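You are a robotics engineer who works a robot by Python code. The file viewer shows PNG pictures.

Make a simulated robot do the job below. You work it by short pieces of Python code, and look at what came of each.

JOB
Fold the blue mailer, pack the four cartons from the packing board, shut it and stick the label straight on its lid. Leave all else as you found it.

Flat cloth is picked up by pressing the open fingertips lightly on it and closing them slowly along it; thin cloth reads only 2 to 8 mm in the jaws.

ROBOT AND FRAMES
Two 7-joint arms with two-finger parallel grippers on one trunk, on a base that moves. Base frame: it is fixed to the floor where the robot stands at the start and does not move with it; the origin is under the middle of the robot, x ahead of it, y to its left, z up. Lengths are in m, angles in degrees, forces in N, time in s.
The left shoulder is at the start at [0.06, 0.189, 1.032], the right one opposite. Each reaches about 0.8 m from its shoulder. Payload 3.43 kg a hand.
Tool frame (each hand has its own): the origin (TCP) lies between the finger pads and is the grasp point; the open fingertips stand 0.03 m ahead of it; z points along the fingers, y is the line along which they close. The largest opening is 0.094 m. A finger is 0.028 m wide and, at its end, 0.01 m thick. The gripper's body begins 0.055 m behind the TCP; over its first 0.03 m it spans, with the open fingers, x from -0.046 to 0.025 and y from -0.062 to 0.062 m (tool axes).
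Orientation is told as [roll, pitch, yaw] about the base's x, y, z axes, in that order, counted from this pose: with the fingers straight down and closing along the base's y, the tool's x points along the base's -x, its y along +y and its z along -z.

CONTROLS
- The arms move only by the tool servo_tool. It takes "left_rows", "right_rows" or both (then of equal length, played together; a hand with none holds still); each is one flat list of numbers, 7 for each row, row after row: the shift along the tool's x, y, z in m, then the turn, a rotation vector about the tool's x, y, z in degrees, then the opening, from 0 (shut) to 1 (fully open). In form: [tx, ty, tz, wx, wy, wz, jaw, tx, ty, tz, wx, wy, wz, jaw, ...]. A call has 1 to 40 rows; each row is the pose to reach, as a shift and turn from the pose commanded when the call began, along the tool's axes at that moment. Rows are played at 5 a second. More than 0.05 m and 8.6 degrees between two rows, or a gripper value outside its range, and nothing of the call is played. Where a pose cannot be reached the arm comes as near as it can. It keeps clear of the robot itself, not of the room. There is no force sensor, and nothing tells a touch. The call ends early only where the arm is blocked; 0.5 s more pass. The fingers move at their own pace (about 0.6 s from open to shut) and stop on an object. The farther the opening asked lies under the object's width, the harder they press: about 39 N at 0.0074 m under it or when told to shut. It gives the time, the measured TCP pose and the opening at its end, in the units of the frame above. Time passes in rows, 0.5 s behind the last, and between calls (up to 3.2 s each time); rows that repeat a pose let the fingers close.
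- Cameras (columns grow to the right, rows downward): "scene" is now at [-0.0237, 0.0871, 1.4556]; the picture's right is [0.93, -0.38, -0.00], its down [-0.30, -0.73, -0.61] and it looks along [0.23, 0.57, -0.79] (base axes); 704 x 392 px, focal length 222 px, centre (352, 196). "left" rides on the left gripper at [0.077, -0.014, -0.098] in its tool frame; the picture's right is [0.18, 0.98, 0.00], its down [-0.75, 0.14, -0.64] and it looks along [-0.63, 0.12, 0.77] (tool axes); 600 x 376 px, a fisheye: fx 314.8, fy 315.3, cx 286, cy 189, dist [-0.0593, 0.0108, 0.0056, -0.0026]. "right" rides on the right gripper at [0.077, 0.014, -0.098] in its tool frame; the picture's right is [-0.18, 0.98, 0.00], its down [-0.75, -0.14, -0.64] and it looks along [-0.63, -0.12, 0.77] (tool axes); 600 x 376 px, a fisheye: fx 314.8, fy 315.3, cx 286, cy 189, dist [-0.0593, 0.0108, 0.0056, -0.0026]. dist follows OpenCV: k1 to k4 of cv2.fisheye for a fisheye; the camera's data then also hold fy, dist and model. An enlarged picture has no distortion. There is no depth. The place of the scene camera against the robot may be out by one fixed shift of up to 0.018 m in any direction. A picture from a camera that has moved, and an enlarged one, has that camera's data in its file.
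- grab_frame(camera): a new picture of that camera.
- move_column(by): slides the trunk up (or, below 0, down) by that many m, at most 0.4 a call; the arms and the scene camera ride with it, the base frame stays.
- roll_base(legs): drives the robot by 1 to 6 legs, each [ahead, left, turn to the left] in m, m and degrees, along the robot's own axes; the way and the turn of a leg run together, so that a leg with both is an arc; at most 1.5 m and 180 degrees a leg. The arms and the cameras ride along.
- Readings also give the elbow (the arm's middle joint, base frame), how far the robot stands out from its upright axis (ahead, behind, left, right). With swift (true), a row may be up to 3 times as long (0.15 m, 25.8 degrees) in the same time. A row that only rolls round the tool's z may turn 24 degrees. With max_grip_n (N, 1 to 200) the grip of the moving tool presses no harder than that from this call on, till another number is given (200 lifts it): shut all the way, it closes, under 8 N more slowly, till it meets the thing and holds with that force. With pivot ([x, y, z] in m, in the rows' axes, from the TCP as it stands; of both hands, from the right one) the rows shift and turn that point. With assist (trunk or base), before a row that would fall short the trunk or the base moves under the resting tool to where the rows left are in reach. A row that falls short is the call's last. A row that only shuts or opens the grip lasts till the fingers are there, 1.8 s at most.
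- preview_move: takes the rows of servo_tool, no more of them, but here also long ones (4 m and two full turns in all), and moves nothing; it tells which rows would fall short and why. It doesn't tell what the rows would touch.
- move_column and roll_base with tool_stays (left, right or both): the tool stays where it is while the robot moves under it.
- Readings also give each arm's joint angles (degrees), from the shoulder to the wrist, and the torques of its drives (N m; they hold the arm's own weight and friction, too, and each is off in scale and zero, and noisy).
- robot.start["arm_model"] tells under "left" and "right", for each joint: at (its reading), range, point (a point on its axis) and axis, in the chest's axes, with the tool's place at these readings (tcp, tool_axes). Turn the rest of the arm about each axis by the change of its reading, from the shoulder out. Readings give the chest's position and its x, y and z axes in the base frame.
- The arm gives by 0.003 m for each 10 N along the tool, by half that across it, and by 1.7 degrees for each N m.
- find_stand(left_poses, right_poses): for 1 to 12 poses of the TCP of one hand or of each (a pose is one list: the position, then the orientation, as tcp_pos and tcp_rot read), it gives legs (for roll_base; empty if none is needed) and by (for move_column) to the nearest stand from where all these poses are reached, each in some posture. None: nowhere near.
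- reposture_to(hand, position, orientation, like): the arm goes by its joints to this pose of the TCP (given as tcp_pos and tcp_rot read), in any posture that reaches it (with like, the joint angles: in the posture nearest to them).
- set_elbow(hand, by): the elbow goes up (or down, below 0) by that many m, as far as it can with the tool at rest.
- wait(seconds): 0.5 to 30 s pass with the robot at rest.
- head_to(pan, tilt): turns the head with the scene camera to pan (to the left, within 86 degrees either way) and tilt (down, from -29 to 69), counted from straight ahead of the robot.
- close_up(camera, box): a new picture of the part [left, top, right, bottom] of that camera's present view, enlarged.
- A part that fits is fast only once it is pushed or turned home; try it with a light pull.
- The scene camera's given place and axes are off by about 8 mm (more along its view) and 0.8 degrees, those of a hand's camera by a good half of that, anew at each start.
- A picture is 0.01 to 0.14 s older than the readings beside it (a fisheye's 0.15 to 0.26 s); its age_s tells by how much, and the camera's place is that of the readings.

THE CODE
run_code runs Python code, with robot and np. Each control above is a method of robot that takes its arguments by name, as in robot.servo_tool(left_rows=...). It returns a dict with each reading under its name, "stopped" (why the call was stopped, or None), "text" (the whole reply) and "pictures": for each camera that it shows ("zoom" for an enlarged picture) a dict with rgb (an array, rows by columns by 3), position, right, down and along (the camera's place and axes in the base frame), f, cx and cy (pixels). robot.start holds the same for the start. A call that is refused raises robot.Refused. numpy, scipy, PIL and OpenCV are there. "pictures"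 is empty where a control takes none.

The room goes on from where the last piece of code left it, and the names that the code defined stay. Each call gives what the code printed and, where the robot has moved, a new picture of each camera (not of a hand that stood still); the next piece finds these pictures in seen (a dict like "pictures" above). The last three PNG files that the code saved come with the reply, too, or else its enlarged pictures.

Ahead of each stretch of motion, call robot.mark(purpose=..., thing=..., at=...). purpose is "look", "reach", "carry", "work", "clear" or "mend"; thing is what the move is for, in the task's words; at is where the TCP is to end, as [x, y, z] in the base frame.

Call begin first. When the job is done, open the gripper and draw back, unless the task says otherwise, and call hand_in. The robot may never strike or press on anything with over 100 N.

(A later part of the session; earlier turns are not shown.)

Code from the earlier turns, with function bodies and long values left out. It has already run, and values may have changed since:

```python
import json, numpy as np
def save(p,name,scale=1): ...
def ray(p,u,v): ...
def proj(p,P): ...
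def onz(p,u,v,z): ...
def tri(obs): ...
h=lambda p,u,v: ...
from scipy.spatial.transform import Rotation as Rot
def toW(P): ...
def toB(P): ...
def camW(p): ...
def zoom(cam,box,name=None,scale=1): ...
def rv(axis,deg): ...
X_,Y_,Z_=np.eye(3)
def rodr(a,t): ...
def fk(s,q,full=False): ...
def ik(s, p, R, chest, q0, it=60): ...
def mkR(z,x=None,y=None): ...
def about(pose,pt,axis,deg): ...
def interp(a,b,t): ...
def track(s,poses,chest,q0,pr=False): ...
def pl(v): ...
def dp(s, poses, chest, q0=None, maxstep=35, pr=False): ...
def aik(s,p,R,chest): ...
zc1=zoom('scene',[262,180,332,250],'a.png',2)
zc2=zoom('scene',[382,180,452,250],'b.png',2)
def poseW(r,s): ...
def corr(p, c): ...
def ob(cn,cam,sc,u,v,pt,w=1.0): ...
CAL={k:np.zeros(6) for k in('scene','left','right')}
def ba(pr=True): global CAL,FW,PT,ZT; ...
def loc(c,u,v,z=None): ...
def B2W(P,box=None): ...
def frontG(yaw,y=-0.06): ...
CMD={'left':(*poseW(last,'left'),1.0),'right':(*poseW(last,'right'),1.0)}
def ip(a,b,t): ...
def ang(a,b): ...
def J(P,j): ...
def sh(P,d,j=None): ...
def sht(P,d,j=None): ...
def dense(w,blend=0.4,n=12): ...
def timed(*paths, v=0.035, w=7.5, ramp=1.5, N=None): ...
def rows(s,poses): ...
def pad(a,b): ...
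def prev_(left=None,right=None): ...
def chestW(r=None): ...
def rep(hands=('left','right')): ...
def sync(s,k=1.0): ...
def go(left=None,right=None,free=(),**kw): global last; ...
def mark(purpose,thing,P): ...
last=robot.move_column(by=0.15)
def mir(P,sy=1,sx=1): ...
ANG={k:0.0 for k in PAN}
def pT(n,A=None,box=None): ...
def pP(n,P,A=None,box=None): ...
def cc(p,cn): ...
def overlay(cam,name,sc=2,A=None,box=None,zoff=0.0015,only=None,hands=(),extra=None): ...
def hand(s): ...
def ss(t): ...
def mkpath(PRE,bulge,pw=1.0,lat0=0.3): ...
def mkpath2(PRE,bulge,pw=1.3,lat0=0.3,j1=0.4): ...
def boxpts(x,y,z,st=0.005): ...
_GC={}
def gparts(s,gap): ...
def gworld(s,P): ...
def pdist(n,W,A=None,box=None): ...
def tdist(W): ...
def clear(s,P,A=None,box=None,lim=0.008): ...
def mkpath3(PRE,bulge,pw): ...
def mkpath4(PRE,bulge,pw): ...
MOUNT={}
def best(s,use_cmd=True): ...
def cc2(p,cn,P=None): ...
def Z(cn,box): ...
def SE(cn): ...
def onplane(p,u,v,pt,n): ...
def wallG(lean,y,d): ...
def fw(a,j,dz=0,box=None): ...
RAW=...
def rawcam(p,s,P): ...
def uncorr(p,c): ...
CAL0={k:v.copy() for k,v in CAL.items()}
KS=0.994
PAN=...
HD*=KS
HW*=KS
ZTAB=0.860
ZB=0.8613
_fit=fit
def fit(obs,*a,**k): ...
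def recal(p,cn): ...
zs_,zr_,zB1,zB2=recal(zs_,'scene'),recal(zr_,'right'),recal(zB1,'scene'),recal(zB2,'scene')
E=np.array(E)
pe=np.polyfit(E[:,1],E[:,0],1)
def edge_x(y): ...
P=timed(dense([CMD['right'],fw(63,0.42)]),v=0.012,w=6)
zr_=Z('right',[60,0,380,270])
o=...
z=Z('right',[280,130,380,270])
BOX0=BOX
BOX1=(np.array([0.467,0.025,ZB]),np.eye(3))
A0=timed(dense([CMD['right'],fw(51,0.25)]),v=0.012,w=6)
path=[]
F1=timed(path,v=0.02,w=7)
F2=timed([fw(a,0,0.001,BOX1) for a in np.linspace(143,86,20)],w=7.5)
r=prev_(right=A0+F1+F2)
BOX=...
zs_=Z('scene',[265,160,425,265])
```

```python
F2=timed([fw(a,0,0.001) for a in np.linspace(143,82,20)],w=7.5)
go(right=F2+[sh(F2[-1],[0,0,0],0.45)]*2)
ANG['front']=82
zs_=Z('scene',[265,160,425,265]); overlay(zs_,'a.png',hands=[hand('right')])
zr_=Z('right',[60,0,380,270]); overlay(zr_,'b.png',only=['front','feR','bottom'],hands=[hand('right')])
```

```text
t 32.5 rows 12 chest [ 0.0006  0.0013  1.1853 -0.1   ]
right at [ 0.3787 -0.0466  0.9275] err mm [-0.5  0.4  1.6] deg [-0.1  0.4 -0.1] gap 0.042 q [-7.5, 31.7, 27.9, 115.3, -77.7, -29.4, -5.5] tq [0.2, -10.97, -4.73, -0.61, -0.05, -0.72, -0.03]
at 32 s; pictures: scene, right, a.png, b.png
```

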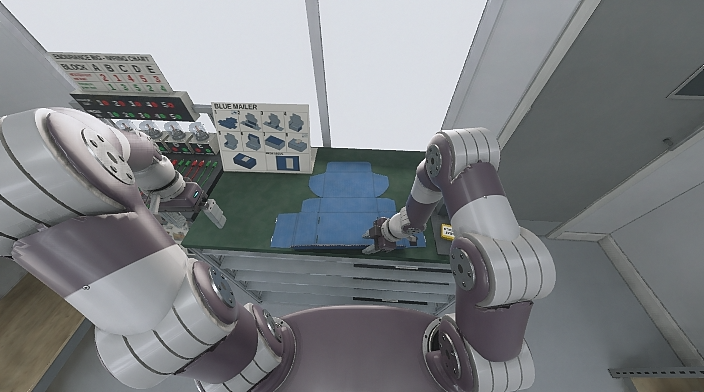

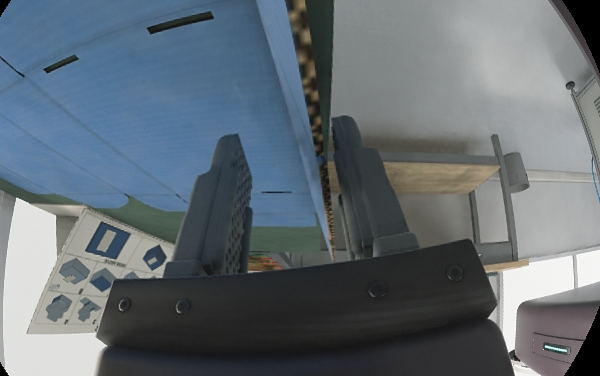

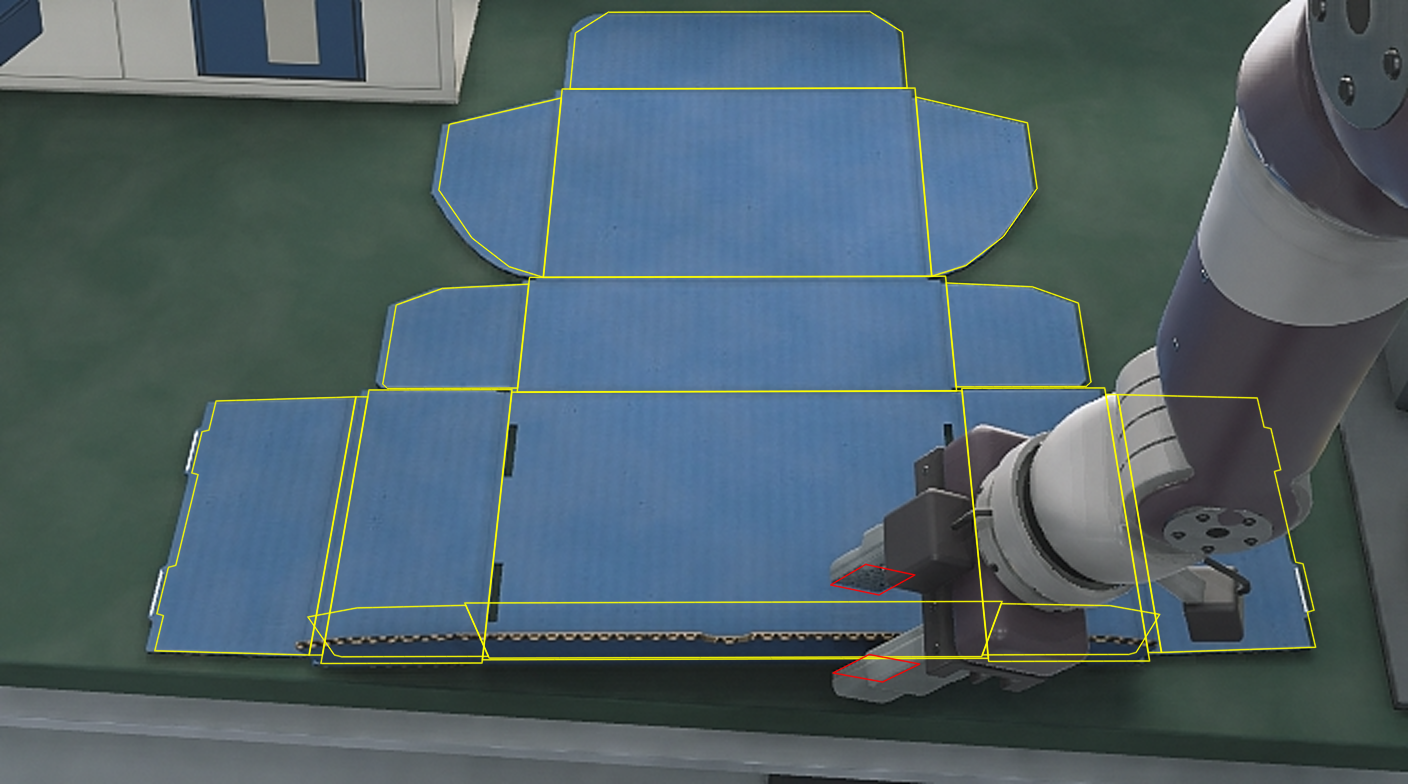

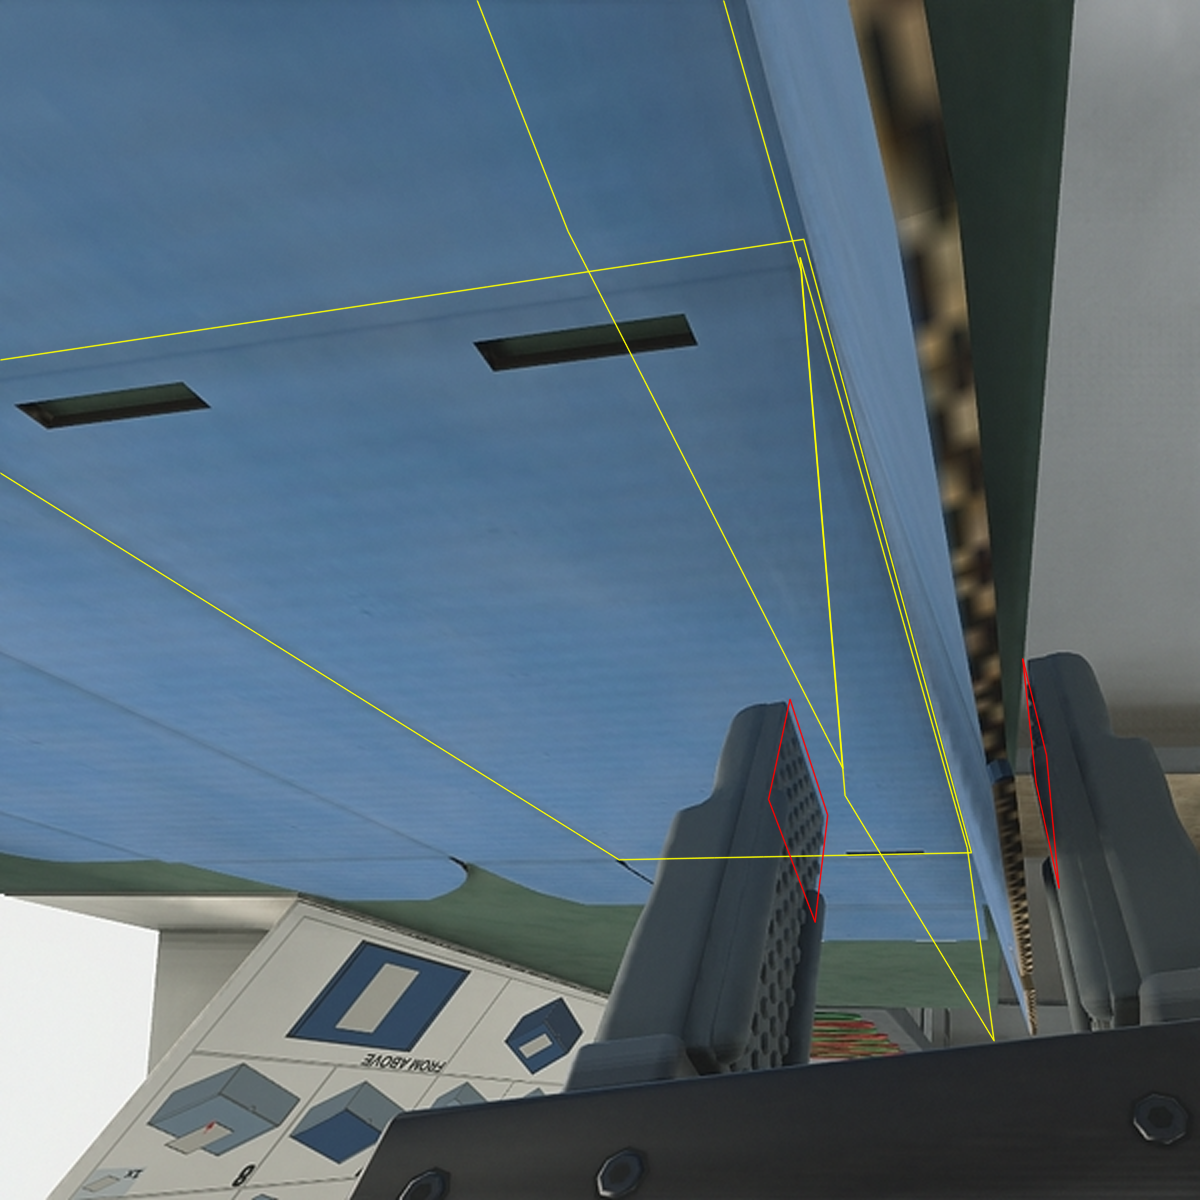

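```python
o=[(zs_,2,513,388,'bottom',(.0805,.1205)),(zs_,2,505,477,'bottom',(.026,.119)),(zs_,2,517,424,'bottom',(.059,.114)),(zs_,2,943,423,'bottom',(.059,-.114)),
 (zs_,2,538,277,'lid',(.160,.1125)),(zs_,2,927,277,'lid',(.160,-.1125)),(zs_,2,557,90,'lid',(.314,.1125)),
 (zs_,2,146,651,'inL',(-.074,.2845)),(zs_,2,209,402,'inL',(.074,.2845)),
 (zs_,2,750,632,'front',(-.158,-.011)),(zs_,2,703,632,'front',(-.158,.011)),(zs_,2,296,642,'feL',(-.140,.195)),
 (zr_,2,212,407,'bottom',(.026,-.114)),(zr_,2,473,342,'bottom',(-.026,-.119)),(zr_,2,699,345,'bottom',(-.059,-.114)),(zr_,2,13,405,'bottom',(.059,-.119)),(zr_,2,617,861,'bottom',(.0805,.1205)),(zr_,2,987,764,'front',(-.158,-.1205))]
ANG['front']=70
fit(o,['front'],'xyw')
print(clear('right',(*poseW(last,'right'),0.042/0.094),lim=0.01))
_GC.clear()
def gparts(s,gap):
    key=(s,round(gap,3))
    if key in _GC: return _GC[key]
    g=gap/2; P={}
    for n,sy in(('f+',1),('f-',-1)):
        f=np.vstack([boxpts((-.014,.014),(g,g+.010),(.003,.03),.003),boxpts((-.014,.014),(g,g+.016),(-.058,.003),.004)]); f[:,1]*=sy; P[n]=f
    w=max(.052,g+.016)
    P['body']=np.vstack([boxpts((-.026,.026),(-w,w),(-.075,-.055),.006),boxpts((-.026,.026),(-.052,.052),(-.11,-.07),.008),boxpts((-.046,-.026),(-.02,.02),(-.11,-.062),.007),boxpts((-.036,.036),(-.036,.036),(-.245,-.11),.012)])
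    cy=.014 if s=='right' else -.014; A=MOUNT[s][1]
    P['cam']=np.vstack([np.array([.077,cy,-.098])+boxpts((-.016,.016),(-.016,.016),(-.028,.002),.006)@A.T,boxpts((.03,.08),(-.008+cy/2,.008+cy/2),(-.135,-.12),.008)])
    _GC[key]=P; return P
# left hand on the back wall's end (flat coordinates of the wall)
def endG(sy,sig=5,s=0.054,yt=0.107):
    z=np.array([-np.sin(np.radians(sig)),-sy*np.cos(np.radians(sig)),0]); return (np.array([HD+s,sy*yt,0.0012]),mkR(z,x=X_))
RHO=15
BOXr=about(BOX,B2W([0,-0.192,0.002]),BOX[1][:,0],RHO); BOXr=(BOXr[0]+[0,0,0.002],BOXr[1])
BOXd=about(BOXr,B2W([-HD,0,0],BOXr),BOXr[1][:,1],6)
for bx in(0.05,0.07,0.08):
  for zc in(1.18,1.22):
    path=[B2W(sht(J(endG(1),0),[0,0,-d])[:2],BOXd) for d in (0.12,0.06)]+[B2W(about(endG(1),[HD,0,0],Y_,-90*t),interp(BOXd,BOX,t)) for t in np.linspace(0,1,10)]
    n,pp=dp('left',path,(bx,0,zc)); print(bx,zc,n,*[pp[i].round() for i in (0,2,-1) if n>2])
    path=[fw(85,0,0,interp(BOX,BOXr,t)) for t in np.linspace(0,1,4)]
    n,pp=dp('right',path,(bx,0,zc)); print('   R',n,*[pp[i].round() for i in (0,-1) if n>2])
```

```text
box [0.4665 0.028  0.8613] rpy [ 0.  0. -0.] {'front': np.float64(72.3)} res mm [1.8 0.6 1.5 0.9 0.5 0.5 0.4 1.  0.6 0.5 0.9 1.  0.2 0.3 0.1 0.2 1.  1.3]
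f+/front:5.9
0.05 1.18 0
   R 4 [ -9.   3.  67.  98. -93. -29.  14.] [   4.    2.   69.   97. -100.  -46.   10.]
0.05 1.22 0
   R 4 [ -9.   3.  81.  83. -93. -29.  14.] [   4.    2.   83.   83. -100.  -46.   10.]
0.07 1.18 12 [  27.   96.   -4.   32. -121. -107.  -36.] [  16.   80.   14.   48. -115.  -91.  -48.] [  20.   69.   37.   48. -110.  -94. -156.]
   R 4 [-10.  -7.  78.  95. -96. -29.  18.] [   5.   -8.   80.   94. -102.  -47.   13.]
0.07 1.22 0
   R 4 [-10.  -1.  84.  86. -89. -29.  10.] [  5.  -2.  86.  86. -98. -46.   7.]
0.08 1.18 12 [  28.   87.   11.   28. -122. -106.  -38.] [  16.   74.   26.   42. -116.  -91.  -48.] [  20.   64.   50.   39. -110.  -95. -154.]
   R 4 [-11.  -7.  77.  98. -92. -29.  14.] [   5.   -8.   79.   98. -101.  -46.   10.]
0.08 1.22 12 [  28.  107.  -11.   28. -122. -107.  -36.] [  16.   87.   12.   45. -116.  -90.  -50.] [  20.   77.   34.   45. -111.  -94. -158.]
   R 4 [-11.  -1.  84.  89. -85. -29.   6.] [  5.  -2.  85.  89. -97. -46.   4.]
at 32 s; pictures: none, as the robot has not moved
```

```python
GL=wallG(30,-0.072,0.015)
A0=timed(dense([CMD['right'],fw(73,0.15)]),v=0.012,w=6)
print([clear('right',x,lim=0.003) for x in A0])
mark('reach','front wall of the blue mailer',A0[-1])
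go(right=A0+[fw(73,0)]*2); ANG['front']=73
mark('reach','back wall of the blue mailer',B2W(endG(1)[0]))
last=robot.roll_base(legs=[[0.075,0.04,0]],tool_stays='right'); print(last['stopped']); print(chestW()); sync('left'); rep()
zs_=Z('scene',[270,170,450,290]); overlay(zs_,'a.png',hands=[hand('right')])
```

```text
['', '', '', '']
t 34.3 rows 6 chest [ 0.0004  0.0013  1.185  -0.1   ]
right at [ 0.3677 -0.0434  0.9244] err mm [-1.2  0.5  1.7] deg [-0.2  0.1  0.1] gap 0.0073 q [-9.0, 26.1, 37.8, 116.6, -53.5, -34.4, -32.3] tq [-0.02, -9.16, -3.8, -0.35, -0.05, -0.44, 0.03]
None
(np.float64(0.07411055036532178), np.float64(0.04096921191027596), np.float64(1.184), 0.0)
left at [0.4072 0.4422 1.1452] err mm [0. 0. 0.] deg [0. 0. 0.] gap 0.0941 q [37.7, 7.4, 12.1, 106.0, 0.0, 54.6, -37.7] tq [0.4, -8.82, -7.71, -4.48, 0.05, -0.04, -0.06]
right at [ 0.367  -0.0448  0.9245] err mm [-1.9 -0.8  1.8] deg [-0.2  0.1 -0.1] gap 0.0065 q [-0.3, 17.8, 49.0, 126.2, -48.7, -41.4, -49.1] tq [0.44, -6.46, -3.28, 0.54, -0.33, -0.7, 0.0]
at 37 s; pictures: scene, right, left, a.png
```

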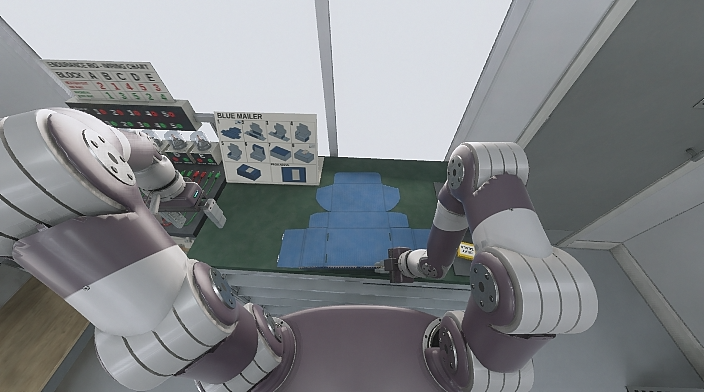

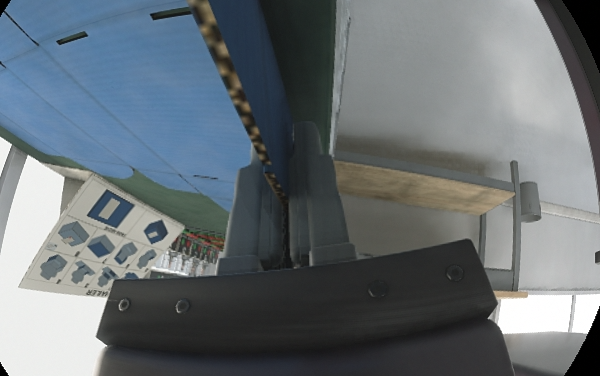

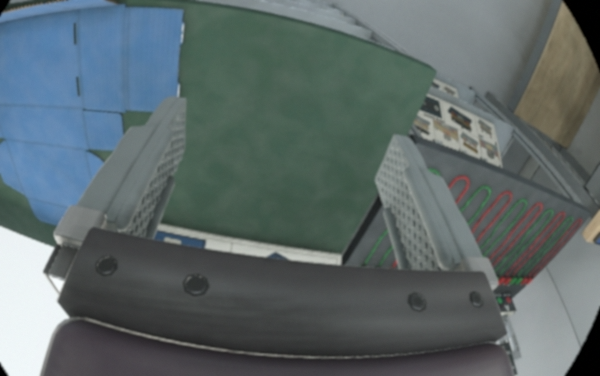

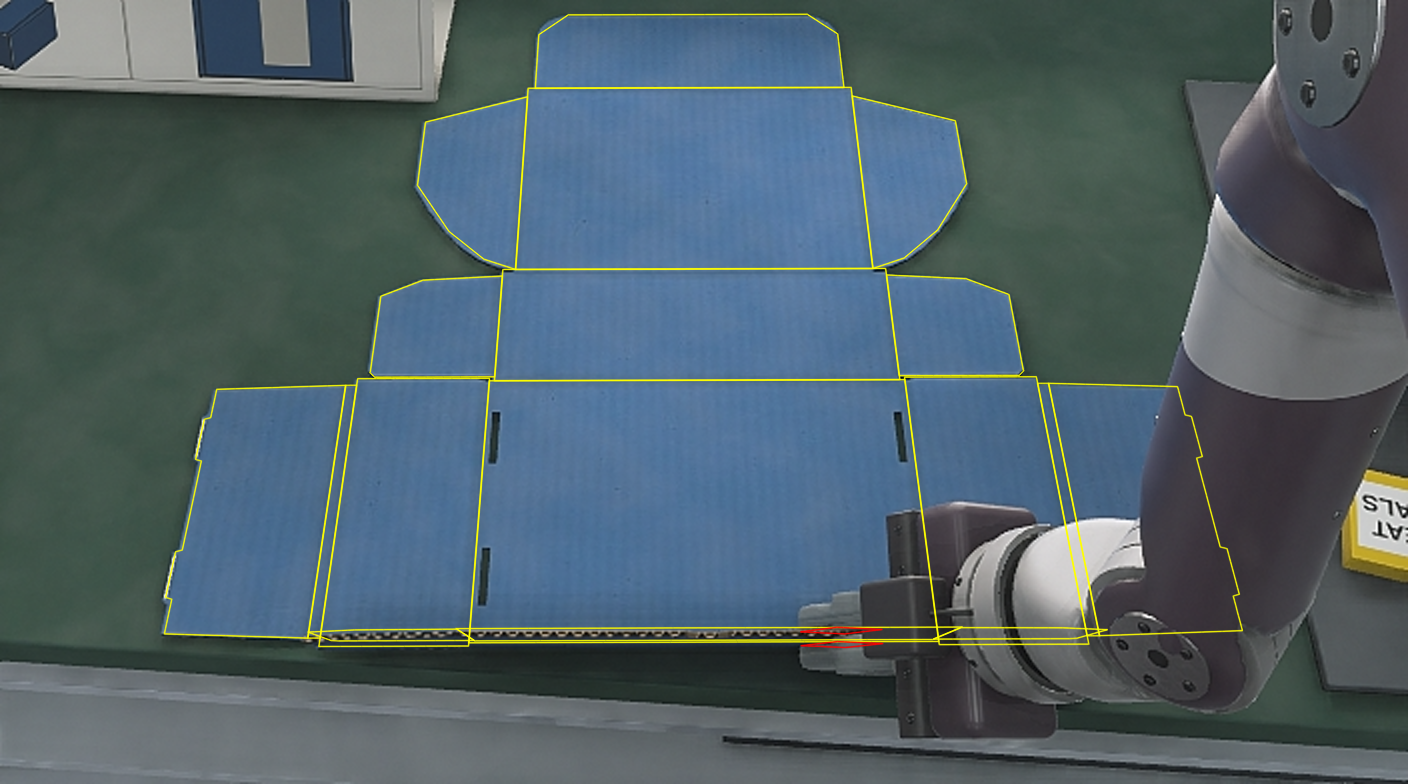

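```python
sync('right',0.7)
def rel(n,P,A=None,box=None):
    t,R=pT(n,A,box); return (R.T@(P[0]-t),R.T@P[1])
GL=rel('front',CMD['right']); print(GL[0])
RHO=15
BOXr=about(BOX,B2W([0,-0.192,0.002]),BOX[1][:,0],RHO); BOXr=(BOXr[0]+[0,0,0.001],BOXr[1])
BOXd=about(BOXr,B2W([-HD,0,0],BOXr),BOXr[1][:,1],6); Ad=dict(ANG,front=79,back=6)
APP=J(pP('back',sht(J(endG(1),0),[0,-0.012,-0.135])[:2],Ad,BOXd),0.08)
ch=chestW(); q0=np.array(last['left_joint angles']); Q=aik('left',APP[0],APP[1],ch); print(APP[0],Q.round()[::2])
def fkW(s,q,ch=None):
    ch=ch or chestW(); p,R=fk(s,q); Rc=rv(Z_,ch[3]); return (Rc@p+np.array(ch[:3]),Rc@R)
qe=Q[np.argmin(np.abs(Q[:,2]-20))]; print(qe)
def jpath(s,q0,qe,j0,j1,ease,n=41):
    return [(*fkW(s,q0+(qe-q0)*np.array([f(t) for f in ease])),j0+(j1-j0)*min(1,t*1.5)) for t in np.linspace(0,1,n)]
lin=lambda t:t; late=lambda t:t**2.0; early=lambda t:1-(1-t)**1.6; l5=lambda t:ss((t-0.15)/0.8)
path=jpath('left',q0,qe,1,0.08,[lin,late,late,late,l5,early,lin])
d0=(CMD['left'][0]-path[0][0]); d1=APP[0]-path[-1][0]
path=[sh(P,d0*(1-t)+d1*t) for P,t in zip(path,np.linspace(0,1,41))]; path[-1]=APP
for P in path[::4]: print(P[0],P[1][:,2],max(W[:,0].max() for W in gworld('left',P).values()).round(3),clear('left',P,Ad,BOXd,lim=0.02))
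PL=timed(path,v=0.035,w=7.5); print(len(PL))
PRr=timed([fw(73,0,0,about(BOX,B2W([0,-0.192,0.002]),BOX[1][:,0],a)) for a in np.linspace(0,RHO,10)],w=2.5)
PRr=[sh(P,[0,0,0.001]) for P in PRr]
prev_(left=PL,right=PRr);
```

```text
[-0.1446 -0.0726 -0.0009]
[0.6103 0.2623 0.9482] [[  25.   87.   26.    4. -119. -108.  -35.]
 [  25.   85.   23.   13. -120. -106.  -39.]
 [  25.   85.   17.   24. -121. -104.  -43.]
 [  25.   88.    4.   38. -121. -102.  -46.]]
[  24.8815   84.686    20.817    18.4969 -120.0874 -104.9016  -40.7228]
[0.4072 0.4422 1.1452] [-0.0005 -0.0001 -1.    ] 0.453 
[0.4843 0.4894 1.1626] [ 0.3366  0.2486 -0.9082] 0.509 
[0.5543 0.5273 1.2066] [ 0.6053  0.4296 -0.6701] 0.588 
[0.6162 0.5421 1.262 ] [ 0.8027  0.4796 -0.3546] 0.653 
[0.6746 0.5117 1.3058] [ 0.9531  0.2952 -0.0663] 0.71 
[0.7152 0.4409 1.3111] [ 0.9928 -0.0936  0.0746] 0.748 
[0.7215 0.3619 1.2682] [ 0.8522 -0.5223  0.0308] 0.755 
[0.6962 0.3075 1.1919] [ 0.5604 -0.8202 -0.1147] 0.726 
[0.6589 0.2849 1.1061] [ 0.2366 -0.9411 -0.2414] 0.739 
[0.6285 0.2766 1.0247] [ 0.001  -0.9586 -0.2846] 0.738 
[0.6103 0.2623 0.9482] [-0.0874 -0.9622 -0.2578] 0.729 f+/beL:16.5
34
preview: every row is in reach
at 37 s; pictures: scene
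```

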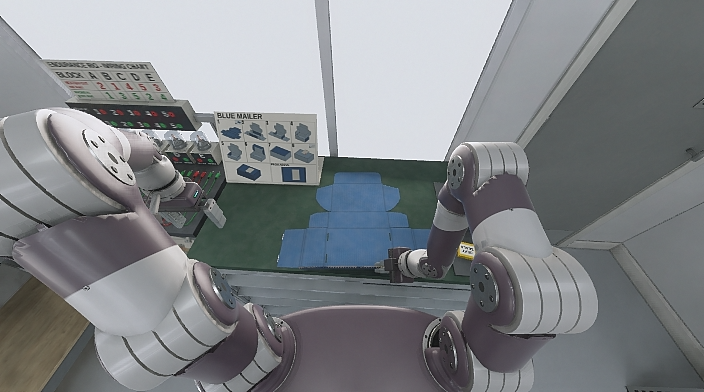

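```python
def dirv(az,el): return np.array([np.cos(np.radians(az))*np.cos(np.radians(el)),np.sin(np.radians(az))*np.cos(np.radians(el)),-np.sin(np.radians(el))])
def carry(zs,R0,R1):
    # frames along tool directions zs with the twist spread evenly
    Rs=[R0]
    for a,b in zip(zs[:-1],zs[1:]):
        c=np.cross(a,b); s=np.linalg.norm(c); Rs.append((Rot.from_rotvec(c/max(s,1e-12)*np.arctan2(s,a@b)).as_matrix())@Rs[-1])
    return Rs,np.degrees(Rot.from_matrix(Rs[-1].T@R1).as_rotvec()[2])
def shoulder(s,ch=None):
    ch=ch or chestW(); return np.array(ch[:3])+rv(Z_,ch[3])@[0.0591,0.189 if s=='left' else -0.189,0]
def cross_path(s,A,B,via,el,t1=0.42,n=51,wrap=0,lift=0.0):
    # A to B; until t1 the tool pitches in the arm's plane to elevation el, then swings
    sp=shoulder(s); T=np.linspace(0,1,n); via=np.asarray(via,float)
    c=(via-(1-t1)**2*A[0]-t1**2*B[0])/(2*t1*(1-t1)); Ps=[(1-t)**2*A[0]+2*t*(1-t)*c+t*t*B[0]+Z_*lift*np.sin(np.pi*t**3) for t in T]; zs=[]
    e0=np.degrees(np.arcsin(-A[1][2,2]).clip(-2,2))
    for t,p in zip(T,Ps):
        az=np.degrees(np.arctan2(p[1]-sp[1],p[0]-sp[0])); u=t/t1; e=e0+(el-e0)*(u if u<1 else 1+0.25*(1-np.exp(-(u-1)/0.25)))
        a=dirv(az,e); k=np.clip((t-t1*0.92)/(1-t1*0.92),0,1); k=k**1.25
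        v=Rot.from_rotvec(np.cross(a,B[1][:,2])/max(np.linalg.norm(np.cross(a,B[1][:,2])),1e-9)*np.arccos(np.clip(a@B[1][:,2],-1,1))*k).apply(a); zs.append(v)
    zs[0]=A[1][:,2]; Rs,tw=carry(zs,A[1],B[1]); tw+=360*wrap
    return [(p,R@rv(Z_,tw*t),A[2]+(B[2]-A[2])*min(1,1.4*t)) for p,R,t in zip(Ps,Rs,T)],tw
for via,el in(((0.53,0.40,1.06),40),((0.55,0.40,1.06),32),((0.57,0.40,1.07),25)):
    path,tw=cross_path('left',CMD['left'],APP,via,el,lift=0.03)
    PL=timed(path,v=0.035,w=7.8); print(via,el,len(PL),tw, dp('left',PL,chestW(),q0)[0])
    r=prev_(left=PL,right=PRr)
    if 'every' in r['text']: break
n,pp=dp('left',PL,chestW(),q0)
for P,q in zip(PL,pp): print(P[0],q.round(),max(W[:,0].max() for W in gworld('left',P).values()).round(3),clear('left',P,Ad,BOXd,lim=0.02))
```

```text
(0.53, 0.4, 1.06) 40 28 127.1142877598278 28
preview: every row is in reach
[0.4119 0.4416 1.1425] [ 37.   6.  15. 105.  -0.  52. -39.] 0.457 
[0.4265 0.4394 1.1338] [ 36.   3.  19. 106.  -0.  45. -43.] 0.468 
[0.4409 0.4366 1.125 ] [ 34.   0.  24. 105.  -0.  38. -46.] 0.479 
[0.4546 0.4334 1.1164] [ 32.  -3.  30. 104.  -0.  31. -50.] 0.489 
[0.4678 0.4296 1.108 ] [ 31.  -1.  29. 109.  -0.  22. -54.] 0.506 
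[0.4803 0.4254 1.0998] [ 29.  -0.  28. 112.  -0.  13. -58.] 0.521 
[0.4923 0.4206 1.0919] [ 28.   1.  29. 114.  -0.   4. -63.] 0.535 
[0.5038 0.4154 1.0843] [ 27.   1.  31. 116.   0.  -5. -67.] 0.548 
[0.5146 0.4096 1.0771] [ 25.   2.  34. 116.   0. -14. -71.] 0.559 
[0.525  0.4033 1.0702] [ 24.   3.  37. 116.  -3. -23. -74.] 0.569 
[0.5345 0.3968 1.064 ] [ 26.   4.  40. 114. -14. -28. -70.] 0.579 
[0.5431 0.39   1.0583] [ 28.   8.  37. 115. -25. -33. -67.] 0.586 
[0.5509 0.3831 1.0533] [ 29.  10.  37. 112. -38. -35. -63.] 0.592 
[0.5579 0.3761 1.0487] [ 31.  14.  34. 111. -49. -37. -59.] 0.597 
[0.5644 0.369  1.0445] [ 32.  20.  29. 111. -59. -40. -56.] 0.602 
[0.5702 0.3618 1.0405] [ 33.  22.  31. 106. -71. -42. -51.] 0.608 
[0.5757 0.3543 1.0366] [ 34.  24.  31. 101. -81. -45. -48.] 0.612 
[0.5807 0.3467 1.0325] [ 34.  27.  31.  96. -89. -49. -45.] 0.616 
[0.5853 0.3388 1.0281] [ 34.  31.  31.  91. -96. -54. -43.] 0.619 
[0.5895 0.3307 1.0232] [  34.   35.   30.   85. -102.  -58.  -42.] 0.622 
[0.5934 0.3223 1.0175] [  33.   39.   29.   80. -107.  -64.  -42.] 0.624 
[0.5969 0.3136 1.0107] [  32.   44.   27.   74. -111.  -69.  -42.] 0.643 
[0.6001 0.3047 1.0026] [  31.   50.   25.   69. -115.  -75.  -43.] 0.662 
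[0.603  0.2955 0.9928] [  30.   57.   21.   64. -117.  -80.  -44.] 0.681 
[0.6056 0.2859 0.9813] [  29.   66.   15.   60. -119.  -86.  -46.] 0.697 
[0.6078 0.276  0.9681] [  27.   73.   15.   49. -121.  -93.  -46.] 0.712 
[0.6097 0.2658 0.9533] [  25.   84.    7.   41. -121.  -99.  -46.] 0.725 
[0.6103 0.2623 0.9482] [  25.   88.    4.   38. -121. -102.  -46.] 0.729 f+/beL:16.5
at 37 s; pictures: scene
```

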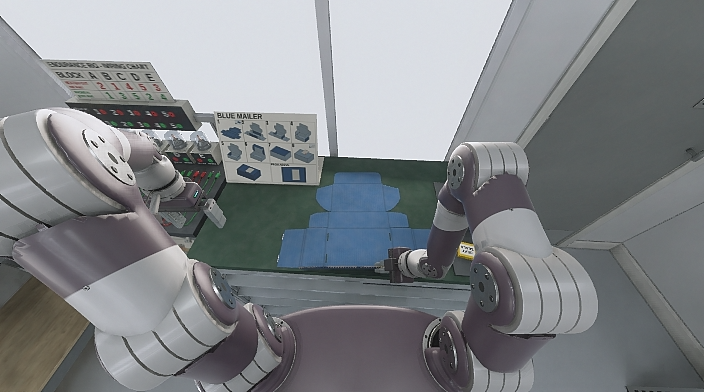

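```python
mark('reach','back wall of the blue mailer',APP)
go(left=PL,right=PRr,free=['left'])
BOX=BOXd; ANG.update(Ad)
zs_=Z('scene',[250,160,450,290]); overlay(zs_,'a.png',hands=[hand('right'),hand('left')])
zl_=Z('left',[120,20,480,270]); overlay(zl_,'b.png',hands=[hand('left')],only=['back','beL','bottom','outL','inL','dustL'])
zr_=Z('right',[40,0,380,270]); overlay(zr_,'c.png',only=['front','back','bottom','beL','lid','inL'],hands=[hand('right')])
```

```text
t 43.7 rows 28 chest [0.0759 0.0413 1.1848 0.    ]
left at [0.6123 0.2619 0.9512] err mm [ 2.  -0.4  3. ] deg [-0.1 -0.2  0.1] gap 0.0072 q [24.9, 87.5, 2.6, 41.0, -121.4, -101.2, -47.3] tq [0.14, -17.04, -9.14, -3.84, 0.72, -0.96, -0.09]
right at [ 0.3684 -0.065   0.9554] err mm [ 0.8 -0.7  1.6] deg [-0.1 -0.2  0.1] gap 0.0065 q [18.4, 23.1, 42.6, 128.4, -75.8, -49.8, -41.5] tq [0.01, -7.74, -3.13, 0.71, -0.26, -1.16, -0.02]
at 44 s; pictures: scene, right, left, a.png, b.png, c.png
```

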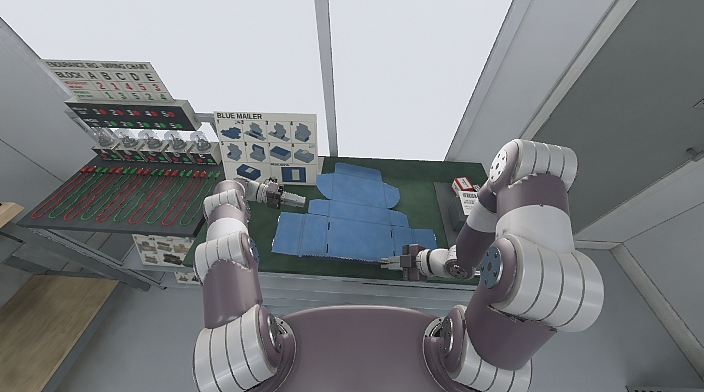

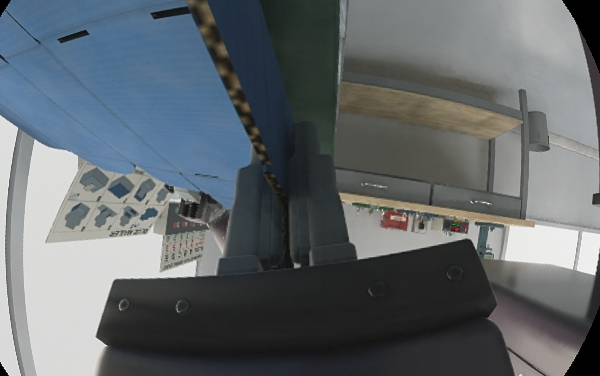

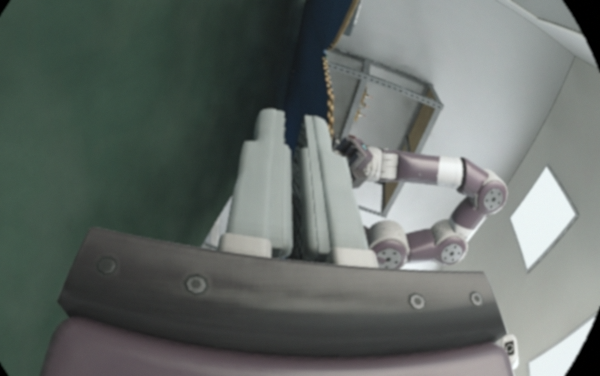

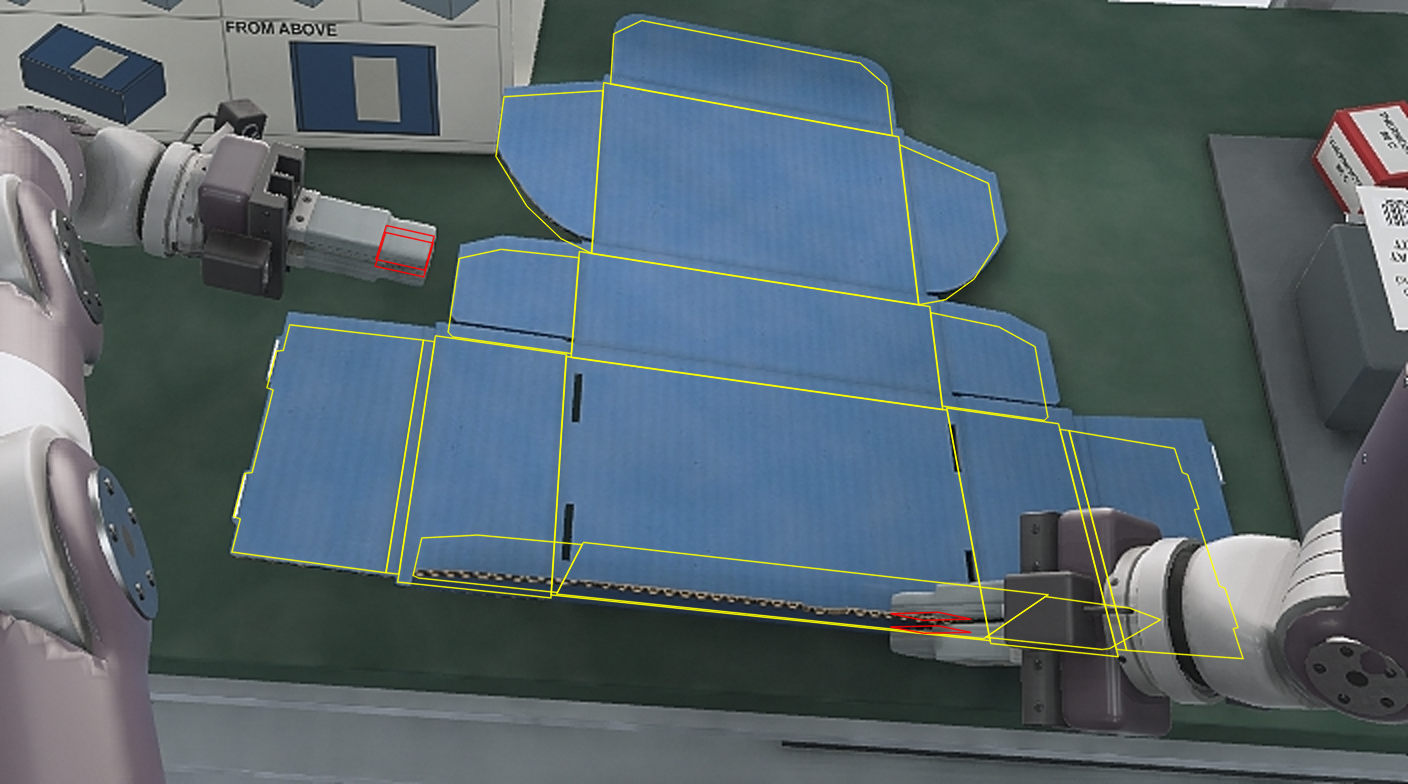

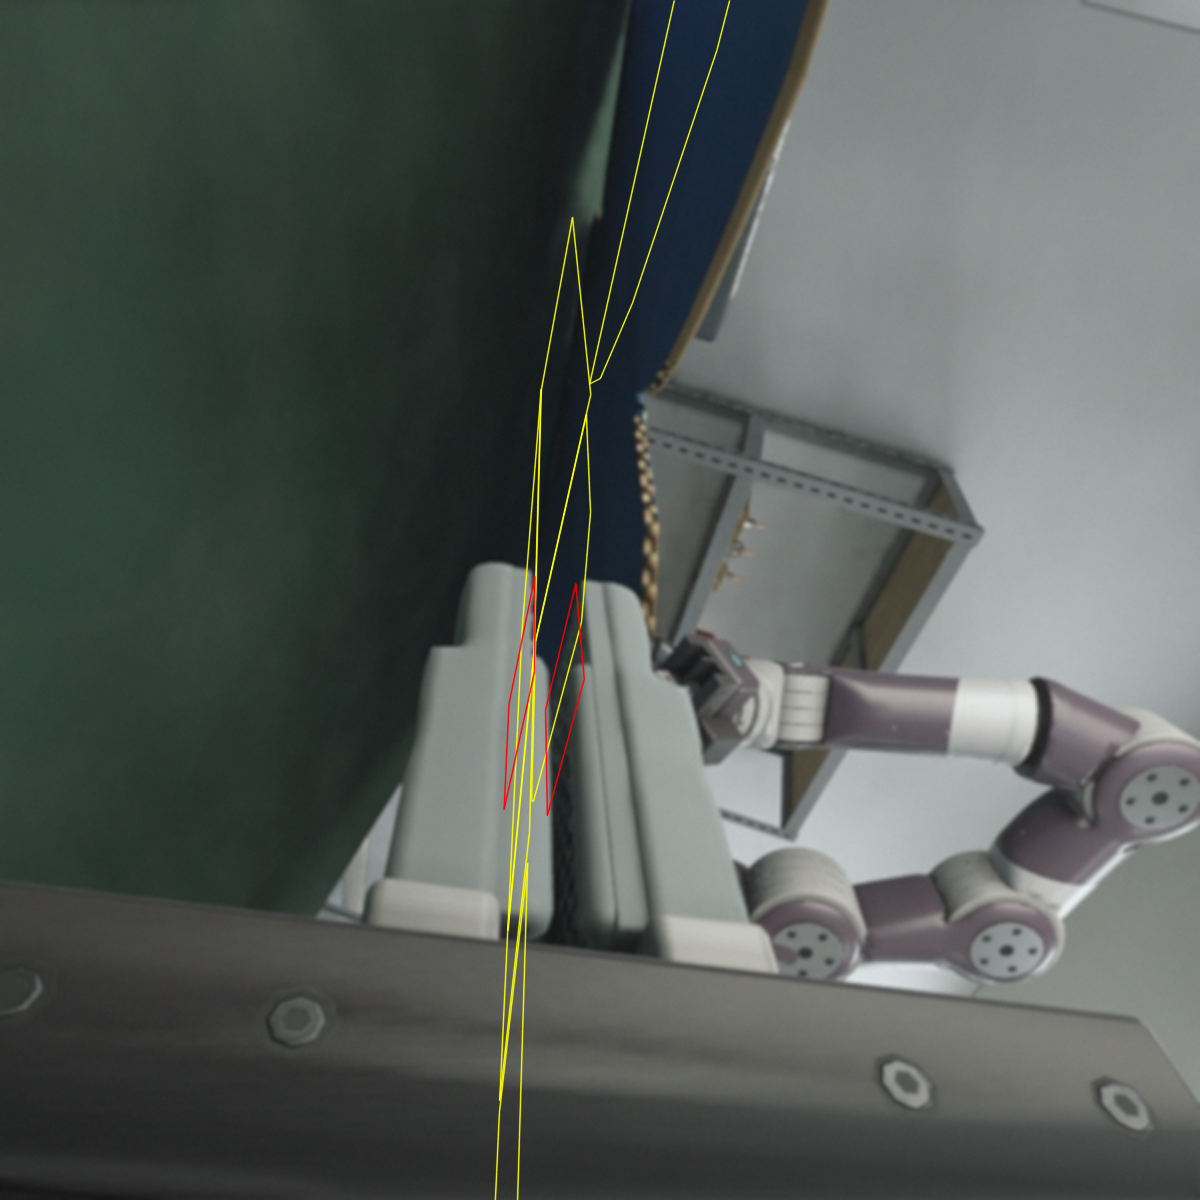

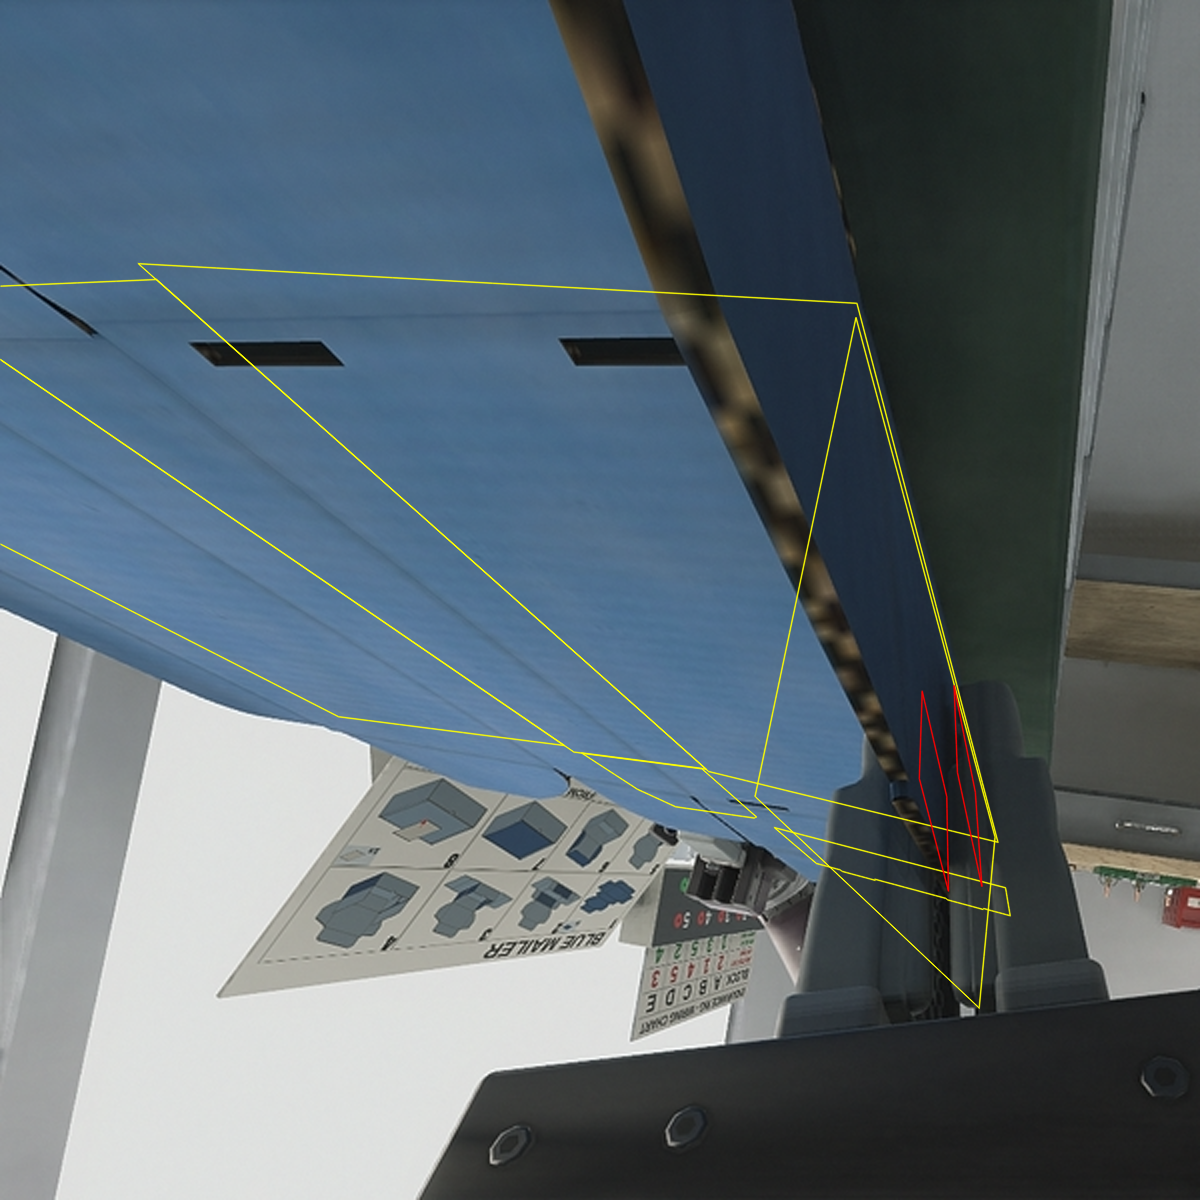

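```python
o=[(zs_,2,572,340,'bottom',(.0805,.1205)),(zs_,2,953,394,'bottom',(.0805,-.1205)),(zs_,2,571,421,'bottom',(.026,.119)),(zs_,2,582,374,'bottom',(.059,.114)),(zs_,2,948,425,'bottom',(.059,-.114)),(zs_,2,562,559,'bottom',(-.059,.119)),
 (zs_,2,593,240,'lid',(.160,.1125)),(zs_,2,927,292,'lid',(.160,-.1125)),(zs_,2,605,75,'lid',(.314,.1125)),(zs_,2,904,130,'lid',(.314,-.1125)),
 (zs_,2,231,552,'inL',(-.074,.2845)),(zs_,2,288,312,'inL',(.074,.2845)),(zs_,2,1203,420,'inR',(.074,-.2845)),(zs_,2,1070,410,'outR',(.081,-.202)),(zs_,2,437,322,'outL',(.081,.202)),
 (zs_,2,461,244,'beL',(.140,.195)),(zs_,2,503,87,'dustL',(.283,.181)),(zs_,2,1045,333,'beR',(.140,-.195)),(zs_,2,995,175,'dustR',(.283,-.181)),
 (zs_,2,850,609,'front',(-.158,-.011)),
 (zr_,2,344,365,'bottom',(.026,-.114)),(zr_,2,557,338,'bottom',(-.026,-.119)),(zr_,2,189,342,'bottom',(.059,-.119)),(zr_,2,95,333,'bottom',(.0805,-.1205)),(zr_,2,692,797,'bottom',(.0805,.1205)),(zr_,2,555,769,'lid',(.160,.1125)),(zr_,2,890,800,'front',(-.158,-.1205)),
 (zl_,2,646,400,'back',(.160,.118)),(zl_,2,660,530,'beL',(.140,.195))]
BOX=BOXr; ANG.update(front=73,back=0)
fit(o,['front','back','lid','outL','outR','beL','dustL','beR','dustR','spR'],'xyzrpw')
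print(rel('front',poseW(last,'right')),GL)
print('L in back wall',rel('back',poseW(last,'left')))
overlay(zl_,'b.png',hands=[hand('left')],only=['back','beL','dustL'])
```

```text
box [0.4661 0.0217 0.9127] rpy [14.8  0.5  0.1] {'front': np.float64(72.0), 'back': np.float64(-0.7), 'lid': np.float64(-1.4), 'outL': np.float64(-0.8), 'outR': np.float64(0.4), 'beL': np.float64(-2.3), 'dustL': np.float64(0.2), 'beR': np.float64(0.3), 'dustR': np.float64(0.3), 'spR': np.float64(14.0)} res mm [ 2.3  0.3  1.   1.8  1.8  0.2  1.9  0.3  0.6  1.2  0.7  1.3  1.7  0.5  0.8  1.5  2.   0.2  0.9  2.3  1.1  1.5  0.6  1.2  0.9  0.9  1.4  0.8 19.7]
(array([-0.1443, -0.0729,  0.0008]), array([[ 0.5003, -0.0052,  0.8658],
       [-0.8658, -0.0017,  0.5003],
       [-0.0011, -1.    , -0.0053]])) (array([-0.1446, -0.0726, -0.0009]), array([[ 0.4978, -0.0012,  0.8673],
       [-0.8673,  0.0005,  0.4978],
       [-0.001 , -1.    , -0.0008]]))
L in back wall (array([ 0.1464,  0.2423, -0.022 ]), array([[ 0.9963, -0.024 , -0.083 ],
       [-0.0831, -0.002 , -0.9965],
       [ 0.0237,  0.9997, -0.004 ]]))
at 44 s; pictures: b.png
```

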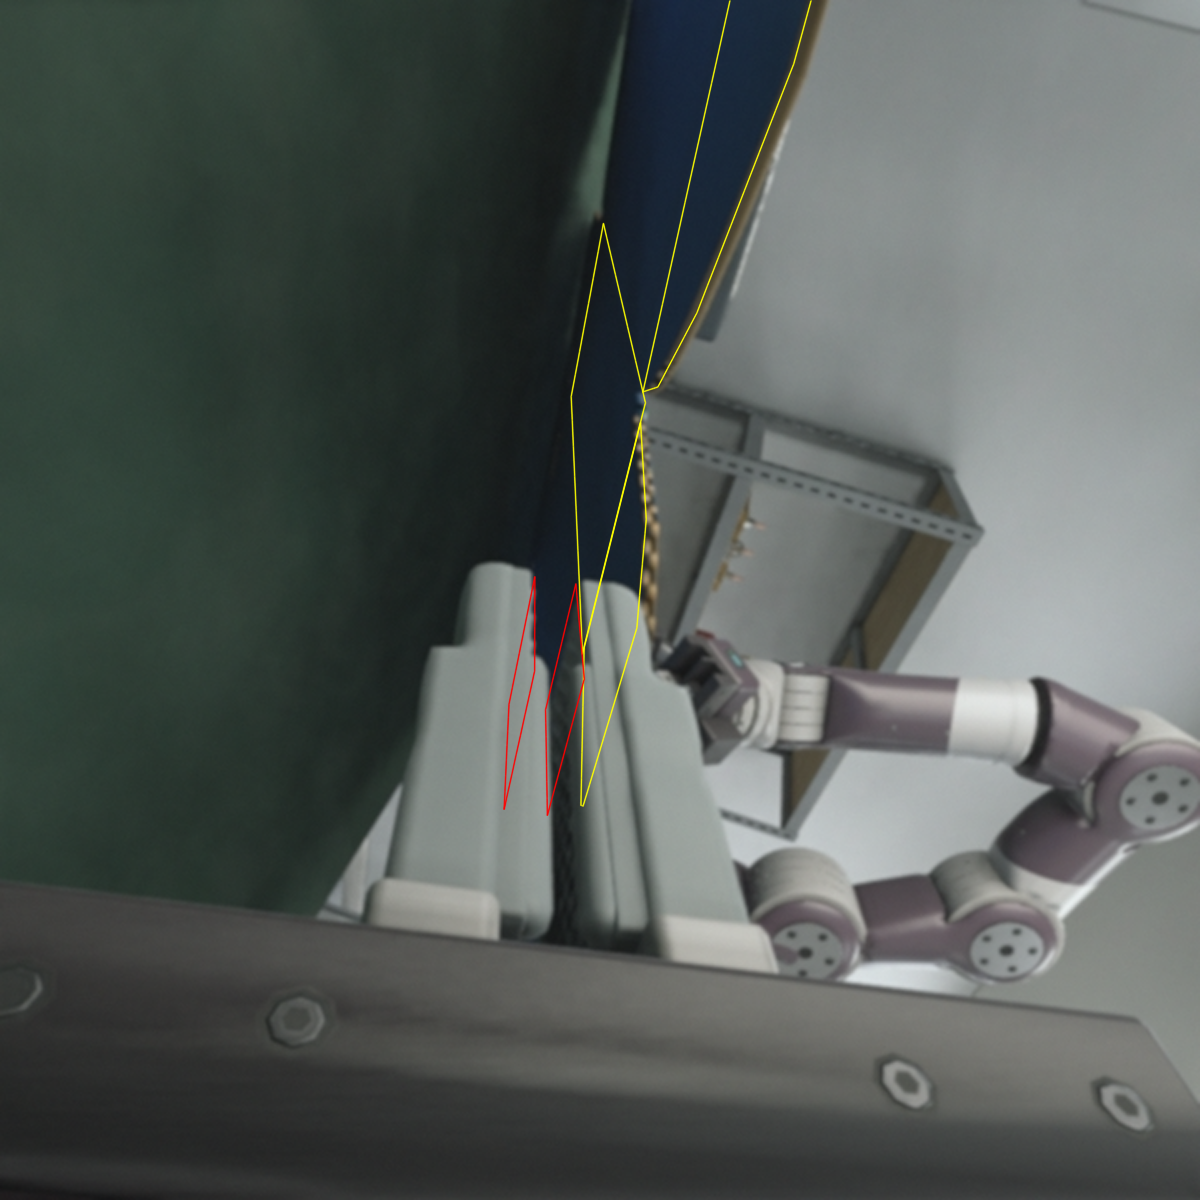

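```python
ANG.update(beL=0)
EG=endG(1)
def eg(yu,zu,zl,G=EG,sy=1,n='back'):
    # tip at yu, pads at zu and zl (wall's own axes)
    d=(sy*G[0][1]-0.03*np.cos(np.radians(5)))-yu
    p=G[0]+G[1][:,2]*d/np.cos(np.radians(5)); p=np.array([p[0],p[1],(zu+zl)/2])
    return pP(n,(p,G[1],(zu-zl)/0.094))
W=[CMD['left'],eg(.168,-.017,-.025),eg(.158,.020,-.017),eg(.128,.044,-.014),eg(.085,.044,-.012),eg(.077,.025,-.008),eg(.077,.010,-.005)]
PL=timed(dense(W),v=0.014)
for P in PL: print(rel('back',P)[0],round(P[2],2),' '.join(x for x in clear('left',P,lim=0.008).split() if 'beL' not in x or x[0]!='f'))
Pc=J(pP('back',(EG[0],EG[1])),0.0)
r=prev_(left=PL+[Pc])
mark('work','left back ear of the blue mailer',Pc)
if 'every' in r['text']: go(left=PL+[Pc]*3,max_grip_n=15)
ANG['beL']=178
zs_=Z('scene',[270,170,370,250]); overlay(zs_,'a.png',hands=[hand('left')])
zl_=Z('left',[120,20,480,270]); save(zl_,'b.png',2)
```

```text
[ 0.145   0.2375 -0.0233] 0.08 
[ 0.1435  0.2238 -0.0225] 0.08 
[ 0.1421  0.2101 -0.0215] 0.09 
[ 0.1408  0.1975 -0.0166] 0.15 
[ 0.1401  0.1905 -0.0049] 0.31 
[0.1393 0.1806 0.0044] 0.44 
[0.1382 0.1682 0.0103] 0.54 
[0.137 0.155 0.014] 0.6 
[0.1358 0.1413 0.0154] 0.61 body/beL:1.7
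[0.1346 0.1276 0.0156] 0.6 body/beL:0.2
[0.1334 0.114  0.0142] 0.54 body/beL:-0.6
[0.1328 0.1069 0.0056] 0.26 f-/back:5.0 body/beL:-1.3 cam/dustL:3.8
[0.1328 0.1069 0.0025] 0.16 f-/back:3.5 body/beL:0.0 cam/dustL:3.9
preview: every row is in reach
t 47.5 rows 16 chest [0.0759 0.0408 1.1848 0.    ]
left at [0.5985 0.1243 0.9395] err mm [-0.6 -0.8  0.2] deg [ 0.2 -0.1 -0.1] gap 0.0202 q [10.9, 73.8, 14.2, 58.8, -111.5, -86.3, -55.7] tq [0.49, -16.64, -9.39, -3.46, 0.77, -1.14, -0.04]
at 48 s; pictures: scene, left, a.png, b.png
```

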